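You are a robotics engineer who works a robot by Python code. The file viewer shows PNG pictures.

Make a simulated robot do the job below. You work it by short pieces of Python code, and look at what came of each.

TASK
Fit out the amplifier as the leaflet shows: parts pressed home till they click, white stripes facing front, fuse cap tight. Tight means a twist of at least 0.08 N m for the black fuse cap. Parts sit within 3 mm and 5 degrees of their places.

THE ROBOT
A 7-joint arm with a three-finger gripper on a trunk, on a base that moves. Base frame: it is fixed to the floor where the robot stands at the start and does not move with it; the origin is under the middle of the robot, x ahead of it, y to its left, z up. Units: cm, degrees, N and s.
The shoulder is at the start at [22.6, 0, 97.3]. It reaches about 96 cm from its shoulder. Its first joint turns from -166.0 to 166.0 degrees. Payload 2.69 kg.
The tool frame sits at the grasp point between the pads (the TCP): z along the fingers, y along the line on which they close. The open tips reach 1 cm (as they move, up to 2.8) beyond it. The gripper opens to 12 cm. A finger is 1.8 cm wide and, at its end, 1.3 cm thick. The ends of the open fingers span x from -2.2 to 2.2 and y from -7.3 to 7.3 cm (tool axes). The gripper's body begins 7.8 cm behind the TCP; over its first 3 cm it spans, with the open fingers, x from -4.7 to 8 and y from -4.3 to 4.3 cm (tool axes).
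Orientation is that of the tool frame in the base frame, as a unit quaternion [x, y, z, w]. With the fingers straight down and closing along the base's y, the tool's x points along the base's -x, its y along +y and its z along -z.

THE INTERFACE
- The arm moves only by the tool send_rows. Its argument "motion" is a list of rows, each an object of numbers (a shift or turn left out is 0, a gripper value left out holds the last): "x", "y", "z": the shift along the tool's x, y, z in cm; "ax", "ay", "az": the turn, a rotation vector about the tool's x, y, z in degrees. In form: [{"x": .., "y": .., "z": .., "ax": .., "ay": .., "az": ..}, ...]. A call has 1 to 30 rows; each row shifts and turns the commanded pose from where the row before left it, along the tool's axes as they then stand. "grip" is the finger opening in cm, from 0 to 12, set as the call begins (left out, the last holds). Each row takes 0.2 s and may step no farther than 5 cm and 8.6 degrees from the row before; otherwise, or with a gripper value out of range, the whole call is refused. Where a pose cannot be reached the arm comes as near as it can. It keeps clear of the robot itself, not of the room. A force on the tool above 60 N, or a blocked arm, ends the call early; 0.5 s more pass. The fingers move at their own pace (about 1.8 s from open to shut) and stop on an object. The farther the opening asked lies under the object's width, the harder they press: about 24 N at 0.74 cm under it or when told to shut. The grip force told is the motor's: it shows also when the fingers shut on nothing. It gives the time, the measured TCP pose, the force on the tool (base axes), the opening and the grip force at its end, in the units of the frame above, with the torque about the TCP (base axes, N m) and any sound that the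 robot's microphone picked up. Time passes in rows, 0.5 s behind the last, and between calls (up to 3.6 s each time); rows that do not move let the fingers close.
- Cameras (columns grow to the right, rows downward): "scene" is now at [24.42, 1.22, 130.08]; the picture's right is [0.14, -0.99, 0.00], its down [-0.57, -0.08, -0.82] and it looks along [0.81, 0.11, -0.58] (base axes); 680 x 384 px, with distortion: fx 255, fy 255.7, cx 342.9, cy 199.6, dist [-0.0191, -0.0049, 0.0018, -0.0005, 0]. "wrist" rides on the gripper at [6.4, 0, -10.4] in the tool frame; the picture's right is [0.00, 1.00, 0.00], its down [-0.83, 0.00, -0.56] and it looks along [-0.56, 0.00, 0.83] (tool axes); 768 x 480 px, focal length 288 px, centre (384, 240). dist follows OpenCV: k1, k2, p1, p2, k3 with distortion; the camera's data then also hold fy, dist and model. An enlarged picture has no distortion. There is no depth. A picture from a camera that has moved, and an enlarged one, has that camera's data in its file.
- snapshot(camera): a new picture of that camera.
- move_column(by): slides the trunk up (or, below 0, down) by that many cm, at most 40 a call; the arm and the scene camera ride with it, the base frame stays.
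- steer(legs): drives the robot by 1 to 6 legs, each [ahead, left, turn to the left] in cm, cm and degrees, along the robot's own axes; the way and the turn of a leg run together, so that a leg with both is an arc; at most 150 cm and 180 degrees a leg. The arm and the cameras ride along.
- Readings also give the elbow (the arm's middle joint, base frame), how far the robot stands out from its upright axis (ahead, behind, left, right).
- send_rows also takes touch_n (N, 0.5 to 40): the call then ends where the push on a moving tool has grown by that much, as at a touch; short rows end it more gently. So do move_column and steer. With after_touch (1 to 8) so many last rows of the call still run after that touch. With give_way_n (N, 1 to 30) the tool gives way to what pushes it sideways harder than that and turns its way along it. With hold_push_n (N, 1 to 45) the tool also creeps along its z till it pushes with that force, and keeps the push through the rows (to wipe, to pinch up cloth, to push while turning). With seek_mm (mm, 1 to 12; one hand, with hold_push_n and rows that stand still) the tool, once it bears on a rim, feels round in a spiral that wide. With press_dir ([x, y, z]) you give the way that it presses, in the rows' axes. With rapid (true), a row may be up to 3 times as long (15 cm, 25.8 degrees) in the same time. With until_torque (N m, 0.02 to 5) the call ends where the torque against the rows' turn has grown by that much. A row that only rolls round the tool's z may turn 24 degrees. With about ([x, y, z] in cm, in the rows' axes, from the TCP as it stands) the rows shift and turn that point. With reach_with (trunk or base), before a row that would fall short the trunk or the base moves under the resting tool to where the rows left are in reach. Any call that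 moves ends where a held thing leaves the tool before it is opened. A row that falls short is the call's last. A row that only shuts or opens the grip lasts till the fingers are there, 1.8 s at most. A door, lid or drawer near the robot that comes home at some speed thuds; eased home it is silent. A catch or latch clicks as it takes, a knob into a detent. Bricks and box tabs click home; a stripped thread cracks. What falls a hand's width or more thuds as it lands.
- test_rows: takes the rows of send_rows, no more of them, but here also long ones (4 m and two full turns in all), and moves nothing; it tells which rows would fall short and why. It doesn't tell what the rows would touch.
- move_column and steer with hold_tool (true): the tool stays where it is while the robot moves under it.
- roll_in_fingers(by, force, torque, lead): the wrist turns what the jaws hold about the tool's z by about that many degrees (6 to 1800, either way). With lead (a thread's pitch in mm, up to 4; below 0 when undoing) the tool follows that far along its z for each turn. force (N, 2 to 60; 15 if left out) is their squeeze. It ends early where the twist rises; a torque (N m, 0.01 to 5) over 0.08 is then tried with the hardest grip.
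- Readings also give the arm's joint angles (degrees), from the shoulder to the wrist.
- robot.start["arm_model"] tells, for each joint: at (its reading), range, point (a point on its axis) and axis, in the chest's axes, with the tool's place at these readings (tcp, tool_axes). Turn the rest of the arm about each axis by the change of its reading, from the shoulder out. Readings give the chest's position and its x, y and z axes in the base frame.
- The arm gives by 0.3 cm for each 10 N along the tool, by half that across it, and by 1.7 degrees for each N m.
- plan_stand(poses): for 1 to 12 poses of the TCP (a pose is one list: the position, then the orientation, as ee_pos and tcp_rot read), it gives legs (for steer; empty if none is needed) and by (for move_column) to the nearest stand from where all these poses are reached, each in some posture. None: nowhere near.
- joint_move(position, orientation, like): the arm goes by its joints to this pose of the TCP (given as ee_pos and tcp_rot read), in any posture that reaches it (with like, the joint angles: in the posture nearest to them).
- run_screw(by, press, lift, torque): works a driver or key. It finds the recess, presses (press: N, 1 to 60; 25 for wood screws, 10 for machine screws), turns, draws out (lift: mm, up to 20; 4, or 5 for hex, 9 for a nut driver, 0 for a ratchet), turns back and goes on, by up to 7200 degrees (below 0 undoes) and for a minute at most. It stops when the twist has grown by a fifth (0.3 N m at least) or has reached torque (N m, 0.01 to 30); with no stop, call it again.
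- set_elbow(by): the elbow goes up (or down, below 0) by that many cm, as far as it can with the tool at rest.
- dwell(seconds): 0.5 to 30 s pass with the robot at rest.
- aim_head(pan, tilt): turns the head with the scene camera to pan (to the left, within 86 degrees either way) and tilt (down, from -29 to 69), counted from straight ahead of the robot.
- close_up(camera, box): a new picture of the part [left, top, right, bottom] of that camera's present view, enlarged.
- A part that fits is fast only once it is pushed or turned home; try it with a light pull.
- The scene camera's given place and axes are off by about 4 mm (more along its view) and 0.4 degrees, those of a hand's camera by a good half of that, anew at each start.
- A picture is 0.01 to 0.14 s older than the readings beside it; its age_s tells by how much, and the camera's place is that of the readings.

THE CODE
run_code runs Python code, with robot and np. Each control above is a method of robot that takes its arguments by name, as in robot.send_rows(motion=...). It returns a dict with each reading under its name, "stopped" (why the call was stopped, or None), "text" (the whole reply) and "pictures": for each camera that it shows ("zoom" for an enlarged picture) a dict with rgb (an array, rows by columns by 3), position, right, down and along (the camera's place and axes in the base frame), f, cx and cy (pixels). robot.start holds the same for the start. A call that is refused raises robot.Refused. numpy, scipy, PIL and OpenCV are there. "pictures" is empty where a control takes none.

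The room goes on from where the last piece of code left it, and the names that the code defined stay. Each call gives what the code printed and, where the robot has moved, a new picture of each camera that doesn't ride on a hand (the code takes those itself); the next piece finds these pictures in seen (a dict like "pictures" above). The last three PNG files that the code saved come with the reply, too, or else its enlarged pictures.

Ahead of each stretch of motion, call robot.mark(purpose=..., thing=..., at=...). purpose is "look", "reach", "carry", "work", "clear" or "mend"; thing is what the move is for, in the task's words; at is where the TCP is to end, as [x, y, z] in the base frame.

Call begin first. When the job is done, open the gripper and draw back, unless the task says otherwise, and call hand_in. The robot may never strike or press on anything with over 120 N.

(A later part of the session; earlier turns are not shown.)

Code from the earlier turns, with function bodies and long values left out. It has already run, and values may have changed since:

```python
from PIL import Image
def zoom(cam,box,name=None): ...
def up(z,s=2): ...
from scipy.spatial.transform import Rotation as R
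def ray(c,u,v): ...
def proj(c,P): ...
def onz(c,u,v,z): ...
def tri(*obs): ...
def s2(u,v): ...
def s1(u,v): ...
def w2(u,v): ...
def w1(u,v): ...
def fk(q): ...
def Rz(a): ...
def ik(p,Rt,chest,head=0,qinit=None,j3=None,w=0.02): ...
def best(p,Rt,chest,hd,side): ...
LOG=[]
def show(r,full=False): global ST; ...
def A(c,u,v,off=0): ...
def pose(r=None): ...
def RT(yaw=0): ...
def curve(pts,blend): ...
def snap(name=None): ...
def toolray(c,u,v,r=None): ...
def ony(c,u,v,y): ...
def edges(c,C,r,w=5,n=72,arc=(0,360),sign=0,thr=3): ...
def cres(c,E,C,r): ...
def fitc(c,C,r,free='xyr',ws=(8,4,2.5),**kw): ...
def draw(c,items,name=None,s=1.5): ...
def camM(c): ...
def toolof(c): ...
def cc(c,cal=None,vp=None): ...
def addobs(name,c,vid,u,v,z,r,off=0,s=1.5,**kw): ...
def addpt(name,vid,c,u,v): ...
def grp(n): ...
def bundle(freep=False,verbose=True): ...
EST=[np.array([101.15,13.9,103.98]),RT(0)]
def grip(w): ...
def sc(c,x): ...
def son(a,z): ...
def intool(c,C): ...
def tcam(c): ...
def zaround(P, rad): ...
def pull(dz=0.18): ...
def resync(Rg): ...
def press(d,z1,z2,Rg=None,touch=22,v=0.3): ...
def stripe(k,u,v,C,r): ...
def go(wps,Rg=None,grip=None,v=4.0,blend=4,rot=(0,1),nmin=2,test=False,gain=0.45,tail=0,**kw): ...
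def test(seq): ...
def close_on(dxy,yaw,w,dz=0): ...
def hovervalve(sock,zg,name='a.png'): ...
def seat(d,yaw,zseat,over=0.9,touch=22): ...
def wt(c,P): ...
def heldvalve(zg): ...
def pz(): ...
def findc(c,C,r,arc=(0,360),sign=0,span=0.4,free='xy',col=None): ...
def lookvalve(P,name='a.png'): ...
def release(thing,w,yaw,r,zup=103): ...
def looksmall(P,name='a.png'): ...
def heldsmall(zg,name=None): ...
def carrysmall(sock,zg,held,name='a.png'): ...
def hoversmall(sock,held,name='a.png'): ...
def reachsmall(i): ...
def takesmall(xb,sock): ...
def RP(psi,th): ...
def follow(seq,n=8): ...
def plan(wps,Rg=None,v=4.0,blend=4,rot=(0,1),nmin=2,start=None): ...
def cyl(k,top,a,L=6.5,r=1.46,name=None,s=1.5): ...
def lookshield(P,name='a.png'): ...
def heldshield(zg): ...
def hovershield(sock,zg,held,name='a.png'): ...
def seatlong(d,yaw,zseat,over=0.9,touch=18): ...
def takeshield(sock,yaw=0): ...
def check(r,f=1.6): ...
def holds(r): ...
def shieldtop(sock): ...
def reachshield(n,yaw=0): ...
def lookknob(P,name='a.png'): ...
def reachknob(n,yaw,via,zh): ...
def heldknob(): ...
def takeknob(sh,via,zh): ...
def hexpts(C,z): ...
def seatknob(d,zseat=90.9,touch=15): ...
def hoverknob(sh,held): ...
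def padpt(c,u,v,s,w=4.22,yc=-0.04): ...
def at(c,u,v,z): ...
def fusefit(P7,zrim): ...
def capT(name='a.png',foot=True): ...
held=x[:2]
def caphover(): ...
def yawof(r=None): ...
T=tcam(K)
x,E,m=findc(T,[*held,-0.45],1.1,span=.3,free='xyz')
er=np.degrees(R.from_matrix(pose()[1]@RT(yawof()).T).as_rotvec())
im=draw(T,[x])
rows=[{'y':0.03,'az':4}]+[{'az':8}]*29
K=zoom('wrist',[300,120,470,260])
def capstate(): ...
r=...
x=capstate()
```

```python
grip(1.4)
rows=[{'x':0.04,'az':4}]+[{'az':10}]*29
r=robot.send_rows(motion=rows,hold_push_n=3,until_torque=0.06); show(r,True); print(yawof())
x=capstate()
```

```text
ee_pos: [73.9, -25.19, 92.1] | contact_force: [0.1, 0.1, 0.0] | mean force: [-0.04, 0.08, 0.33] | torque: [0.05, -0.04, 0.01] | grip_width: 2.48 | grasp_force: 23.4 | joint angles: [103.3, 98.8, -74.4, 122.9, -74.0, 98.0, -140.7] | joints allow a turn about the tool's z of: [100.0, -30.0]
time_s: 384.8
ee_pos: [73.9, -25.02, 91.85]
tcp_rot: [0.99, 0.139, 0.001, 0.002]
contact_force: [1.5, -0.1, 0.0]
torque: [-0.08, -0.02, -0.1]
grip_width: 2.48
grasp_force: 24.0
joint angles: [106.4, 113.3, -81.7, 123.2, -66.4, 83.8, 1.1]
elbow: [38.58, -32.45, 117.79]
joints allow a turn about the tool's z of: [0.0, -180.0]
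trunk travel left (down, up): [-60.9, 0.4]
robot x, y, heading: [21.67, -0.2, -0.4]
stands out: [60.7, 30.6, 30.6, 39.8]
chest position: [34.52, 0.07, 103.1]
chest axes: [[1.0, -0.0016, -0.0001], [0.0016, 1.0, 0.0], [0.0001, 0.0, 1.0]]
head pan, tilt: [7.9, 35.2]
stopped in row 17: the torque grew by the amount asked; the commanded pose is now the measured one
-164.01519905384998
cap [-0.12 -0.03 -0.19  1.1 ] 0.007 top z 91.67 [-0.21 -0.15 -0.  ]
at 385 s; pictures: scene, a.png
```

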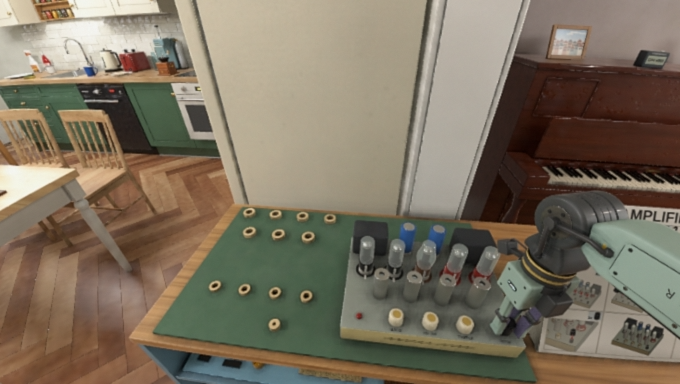

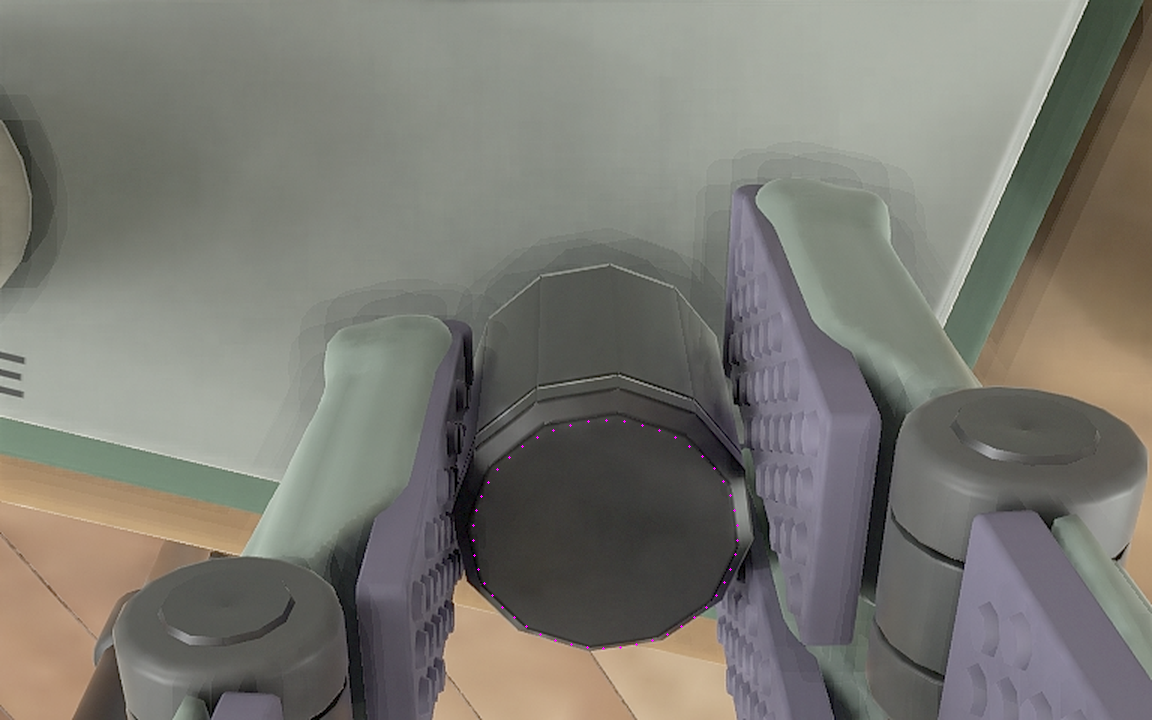

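```python
import inspect
robot.mark(purpose='work',thing='fuse cap',at=[73.9,-25.05,91.85])
r=robot.send_rows(motion=[{}]*4); show(r,True)
print([ (l['time_s'],l['torque']) for l in LOG[-25:]])
```

```text
time_s: 385.7
ee_pos: [73.91, -25.02, 91.85]
tcp_rot: [0.99, 0.14, 0.0, 0.002]
contact_force: [1.4, 0.4, 0.4]
mean force: [0.45, 0.43, -0.02]
torque: [-0.04, 0.07, -0.07]
grip_width: 2.48
grasp_force: 23.6
joint angles: [106.4, 113.3, -81.7, 123.2, -66.4, 83.9, 1.0]
elbow: [38.58, -32.45, 117.79]
joints allow a turn about the tool's z of: [0.0, -180.0]
trunk travel left (down, up): [-60.9, 0.4]
robot x, y, heading: [21.67, -0.2, -0.4]
stands out: [60.7, 30.6, 30.6, 39.8]
chest position: [34.52, 0.07, 103.11]
chest axes: [[1.0, -0.0015, 0.0], [0.0015, 1.0, 0.0], [0.0, 0.0, 1.0]]
head pan, tilt: [7.9, 35.2]
[(323.0, [-0.01, -0.01, -0.01]), (324.6, [0.0, 0.03, 0.01]), (325.6, [0.0, 0.0, 0.01]), (330.6, [0.03, -0.06, 0.0]), (332.2, [0.01, -0.03, -0.02]), (333.2, [-0.04, 0.02, -0.04]), (338.3, [0.01, 0.0, -0.02]), (341.0, [0.09, 0.02, 0.03]), (344.7, [-0.19, -0.12, 0.0]), (348.7, [0.03, 0.05, 0.01]), (349.5, [-0.01, -0.01, 0.01]), (352.8, [0.01, 0.0, -0.01]), (353.6, [-0.01, 0.0, 0.01]), (360.1, [0.08, -0.13, 0.0]), (362.3, [-0.05, -0.03, 0.01]), (363.2, [0.03, 0.03, 0.02]), (366.4, [-0.03, 0.0, 0.0]), (367.4, [-0.12, 0.0, 0.01]), (373.8, [0.09, -0.24, 0.01]), (376.0, [0.0, -0.21, 0.02]), (377.1, [0.02, 0.01, 0.04]), (380.3, [-0.04, 0.01, 0.0]), (381.0, [0.05, -0.04, 0.01]), (384.8, [-0.08, -0.02, -0.1]), (385.7, [-0.04, 0.07, -0.07])]
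at 386 s; pictures: scene
```

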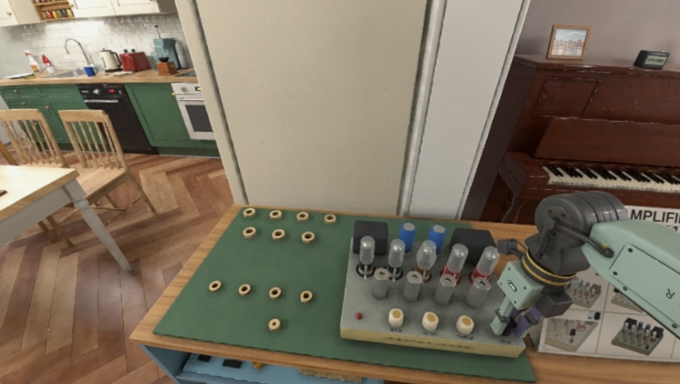

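```python
for l in LOG[-14:]: print(l['time_s'],l['joint angles'],l["joints allow a turn about the tool's z of"] if "joints allow a turn about the tool's z of" in l else None,l['stopped'])
print(robot.test_rows(motion=[{'az':5}]*8)['text'])
print(robot.start['arm_model'])
```

```text
352.8 [103.8, 100.3, -74.7, 122.6, -72.8, 96.6, -141.6] [80.0, -30.0] None
353.6 [103.6, 100.6, -74.8, 122.9, -73.0, 96.9, -141.2] [80.0, -30.0] None
360.1 [106.3, 112.2, -80.3, 122.7, -66.5, 85.7, 90.9] [0.0, -270.0] None
362.3 [106.2, 111.8, -80.5, 122.9, -67.0, 85.9, 154.8] [0.0, -330.0] None
363.2 [106.3, 111.8, -80.5, 122.9, -67.0, 85.9, 154.9] [0.0, -330.0] None
366.4 [103.0, 97.5, -73.4, 122.8, -74.5, 99.5, -140.7] [110.0, -30.0] None
367.4 [102.9, 97.5, -73.5, 122.9, -74.5, 99.5, -140.6] [110.0, -30.0] None
373.8 [106.3, 112.1, -81.2, 122.9, -66.7, 84.8, 90.6] [0.0, -270.0] None
376.0 [106.3, 112.6, -81.3, 123.1, -66.8, 84.7, 154.7] [0.0, -330.0] None
377.1 [106.4, 112.7, -81.3, 123.1, -66.8, 84.6, 154.8] [0.0, -330.0] None
380.3 [103.3, 98.8, -74.4, 123.0, -74.0, 98.0, -141.1] [100.0, -30.0] None
381.0 [103.3, 98.8, -74.4, 122.9, -74.0, 98.0, -140.7] [100.0, -30.0] None
384.8 [106.4, 113.3, -81.7, 123.2, -66.4, 83.8, 1.1] [0.0, -180.0] stopped in row 17: the torque grew by the amount asked; the commanded pose is now the measured one
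385.7 [106.4, 113.3, -81.7, 123.2, -66.4, 83.9, 1.0] [0.0, -180.0] None
every row is in reach
{'at': [9.33, 120.83, -41.38, 110.56, -38.79, 115.02, -52.43], 'range': [[-164.0, 164.0], [-66.0, 124.0], [-147.0, 147.0], [2.0, 147.0], [-164.0, 164.0], [-115.0, 115.0], [-172.0, 172.0]], 'point': [[10.0, 0.0, 10.0], [10.0, 0.0, 0.0], [19.15, -1.5, 5.53], [39.55, -2.49, 20.72], [35.64, 6.21, 28.09], [22.12, 23.78, 38.45], [22.12, 23.79, 31.45]], 'axis': [[0.0, 0.0, -1.0], [-0.1622, -0.9868, 0.0], [0.8474, -0.1393, 0.5124], [-0.4559, -0.6854, 0.5677], [-0.5524, 0.7181, 0.4233], [-0.7925, -0.6099, 0.0002], [-0.0004, 0.0002, -1.0]], 'slides': [False, False, False, False, False, False, False], 'tcp': [22.11, 23.79, 14.91], 'tool_axes': [[-1.0, -0.0002, 0.0004], [-0.0002, 1.0, 0.0002], [-0.0004, 0.0002, -1.0]]}
at 386 s; pictures: scene
```

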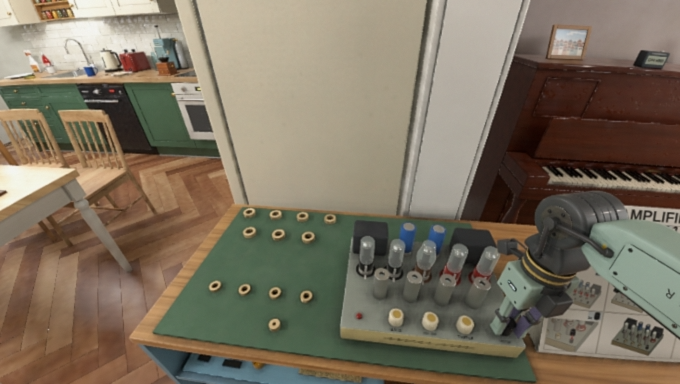

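```python
r=robot.send_rows(motion=[{'az':1.5}]*14,until_torque=0.05); show(r,True); print(yawof())
```

```text
time_s: 386.5
ee_pos: [73.91, -25.02, 91.85]
tcp_rot: [0.991, 0.135, 0.001, 0.003]
contact_force: [-1.3, 0.9, 0.7]
torque: [-0.05, 0.01, -0.14]
grip_width: 2.48
grasp_force: 23.9
joint angles: [106.2, 112.4, -81.4, 123.2, -66.9, 84.7, 2.1]
elbow: [38.82, -32.53, 117.15]
joints allow a turn about the tool's z of: [0.0, -180.0]
trunk travel left (down, up): [-60.9, 0.5]
robot x, y, heading: [21.67, -0.2, -0.4]
stands out: [60.7, 30.6, 30.6, 40.0]
chest position: [34.52, 0.07, 103.15]
chest axes: [[1.0, -0.0015, 0.0], [0.0015, 1.0, 0.0], [0.0, 0.0, 1.0]]
head pan, tilt: [7.9, 35.2]
stopped in row 2: the torque grew by the amount asked; the commanded pose is now the measured one
-164.4849398530209
at 387 s; pictures: scene
```

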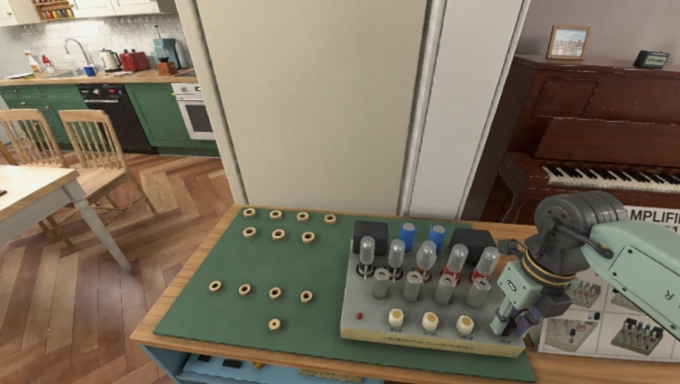

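```python
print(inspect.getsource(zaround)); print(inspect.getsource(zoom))
zaround([73.9,-25.14,90.5],4)
snap('wrist')
```

```text
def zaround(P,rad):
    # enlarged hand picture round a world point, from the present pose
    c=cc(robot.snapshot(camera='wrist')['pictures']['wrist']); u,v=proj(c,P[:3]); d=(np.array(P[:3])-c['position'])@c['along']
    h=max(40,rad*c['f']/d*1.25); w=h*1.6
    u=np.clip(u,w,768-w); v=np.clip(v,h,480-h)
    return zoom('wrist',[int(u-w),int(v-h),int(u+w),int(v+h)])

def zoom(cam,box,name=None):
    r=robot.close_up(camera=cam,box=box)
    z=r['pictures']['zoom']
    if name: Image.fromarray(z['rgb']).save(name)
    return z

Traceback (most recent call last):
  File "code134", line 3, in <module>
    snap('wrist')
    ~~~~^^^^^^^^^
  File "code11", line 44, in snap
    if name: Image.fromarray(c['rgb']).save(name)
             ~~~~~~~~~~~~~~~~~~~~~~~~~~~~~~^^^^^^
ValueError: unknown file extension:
at 387 s; pictures: 675_zoom.png
```

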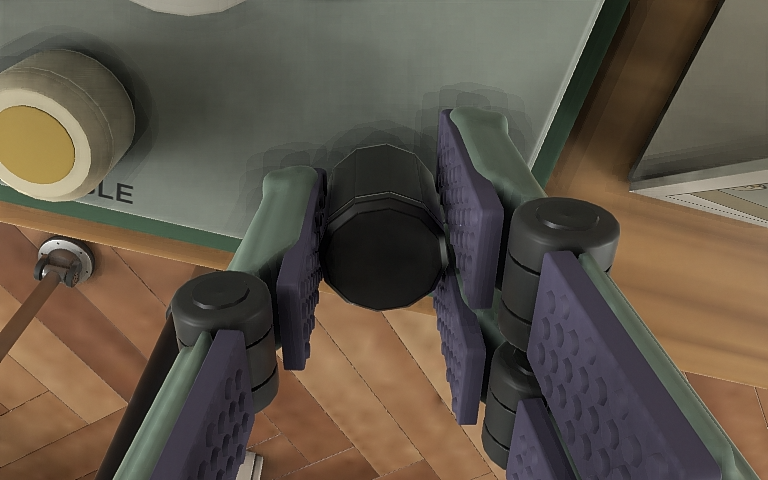

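```python
snap('w.png')
z=zoom('scene',[455,290,565,360],'s1.png')
z=zoom('scene',[330,180,680,384],'s2.png')
```

```text
at 387 s; pictures: w.png, s1.png, s2.png
```

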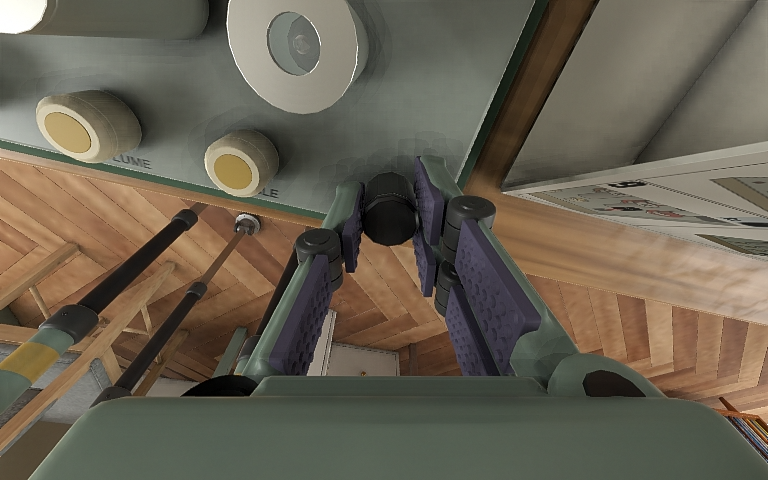

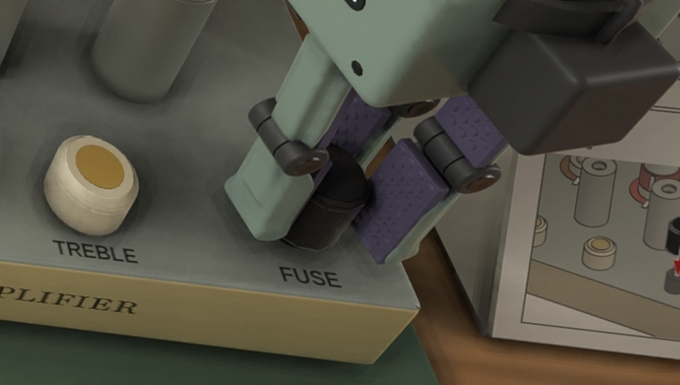

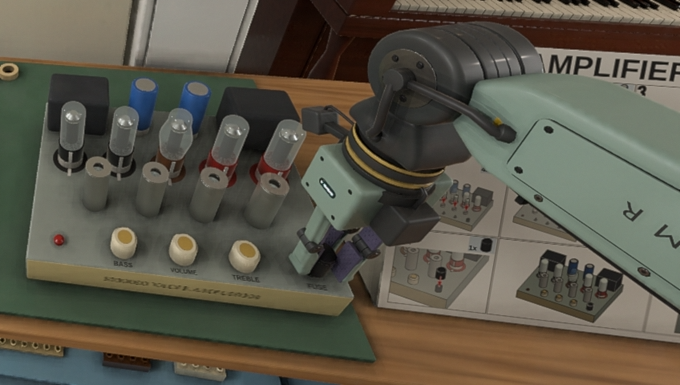

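```python
Rg=RT(yawof()); resync(Rg); print(EST[0])
p=EST[0].copy()
for end in ([66,-27,110],[68,-27,112],[64,-30,110],[70,-25,112]):
    print(end); go([[p[0],p[1],104],end],Rg,test=True)
```

```text
[ 73.93 -25.07  91.87]
[66, -27, 110]
13 every row is in reach
[68, -27, 112]
13 every row is in reach
[64, -30, 110]
13 every row is in reach
[70, -25, 112]
13 every row is in reach
at 387 s; pictures: scene
```

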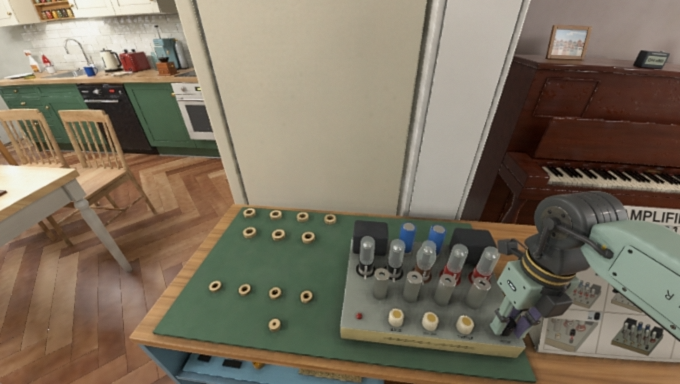

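```python
end=[66,-26,110]
go([[p[0],p[1],103],end],Rg,test=True)
robot.mark(purpose='clear',thing='fuse cap',at=end)
grip(4.4); resync(Rg); p=EST[0].copy()
r=go([[p[0],p[1],103],end],Rg)
snap('w.png'); z=zoom('scene',[325,195,545,370],'s1.png')
```

```text
13 every row is in reach
ee_pos: [73.91, -25.02, 91.86] | contact_force: [-0.4, 0.1, -0.7] | mean force: [0.12, -0.08, 0.0] | torque: [0.01, 0.03, 0.0] | grip_width: 4.34 | grasp_force: 0.0 | joint angles: [106.2, 112.4, -81.4, 123.2, -66.9, 84.7, 2.0] | joints allow a turn about the tool's z of: [0.0, -180.0]
ee_pos: [65.94, -25.99, 109.97] | contact_force: [-0.5, -0.3, 0.0] | torque: [0.0, -0.01, -0.03] | grip_width: 4.34 | grasp_force: 0.0 | joint angles: [113.4, 110.3, -52.2, 113.6, -53.9, 112.7, -0.9] | joints allow a turn about the tool's z of: [0.0, -170.0]
   off target [-0.01 -0.03  0.02] [-0.3  -0.26  0.08]
at 390 s; pictures: scene, w.png, s1.png
```

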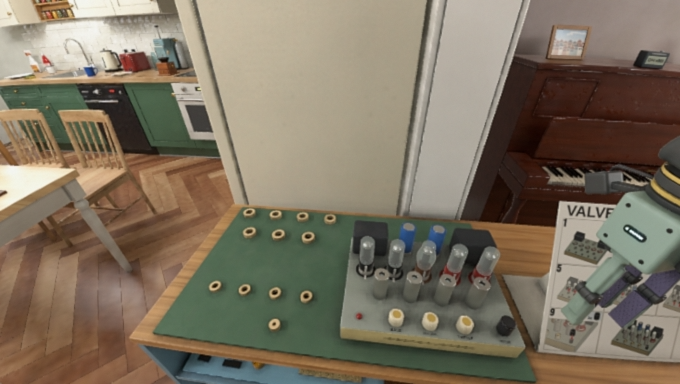

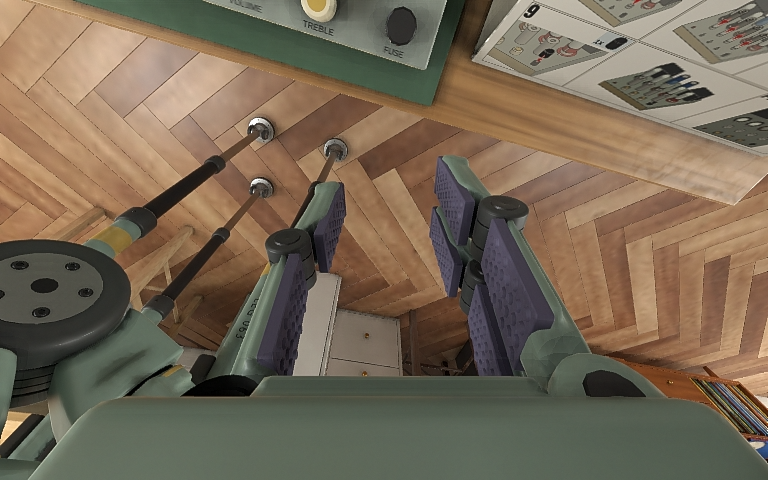

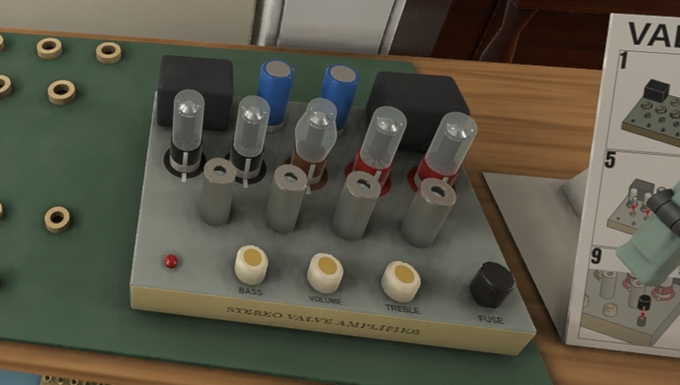

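```python
z=zoom('scene',[340,215,440,305],'s1.png')
z=zoom('scene',[425,220,535,345],'s2.png')
z=zoom('wrist',[590,45,730,125],'s3.png')
```

```text
at 390 s; pictures: s1.png, s2.png, s3.png
```

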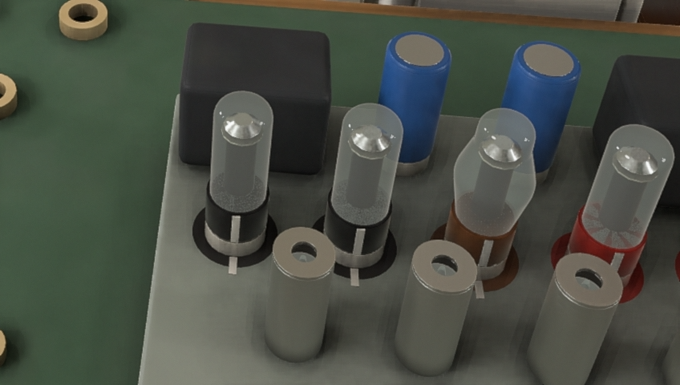

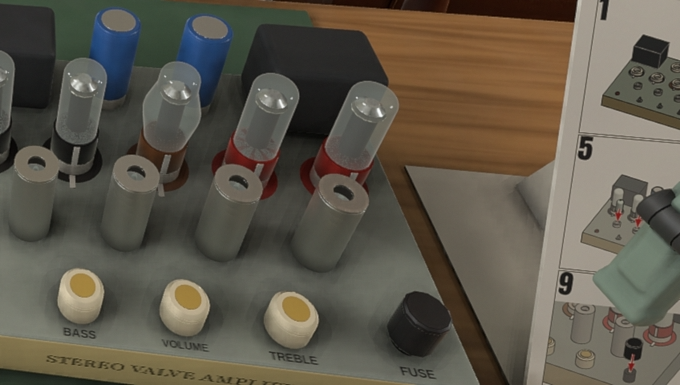

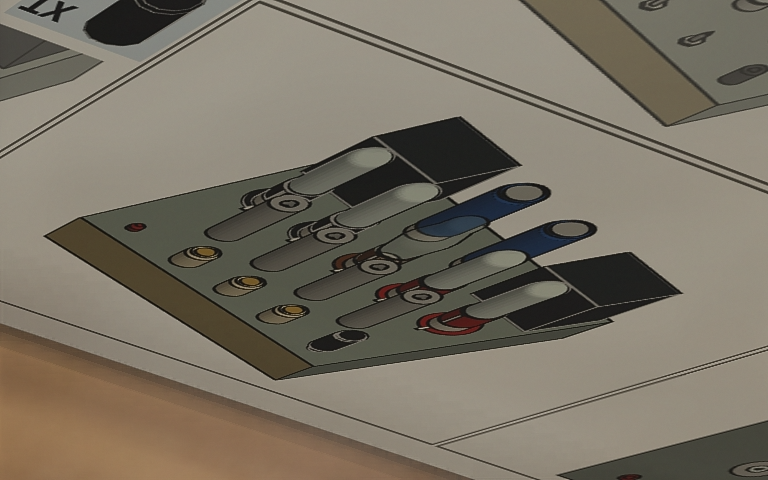

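Request:
hand_in()

```text
Handed in.
```

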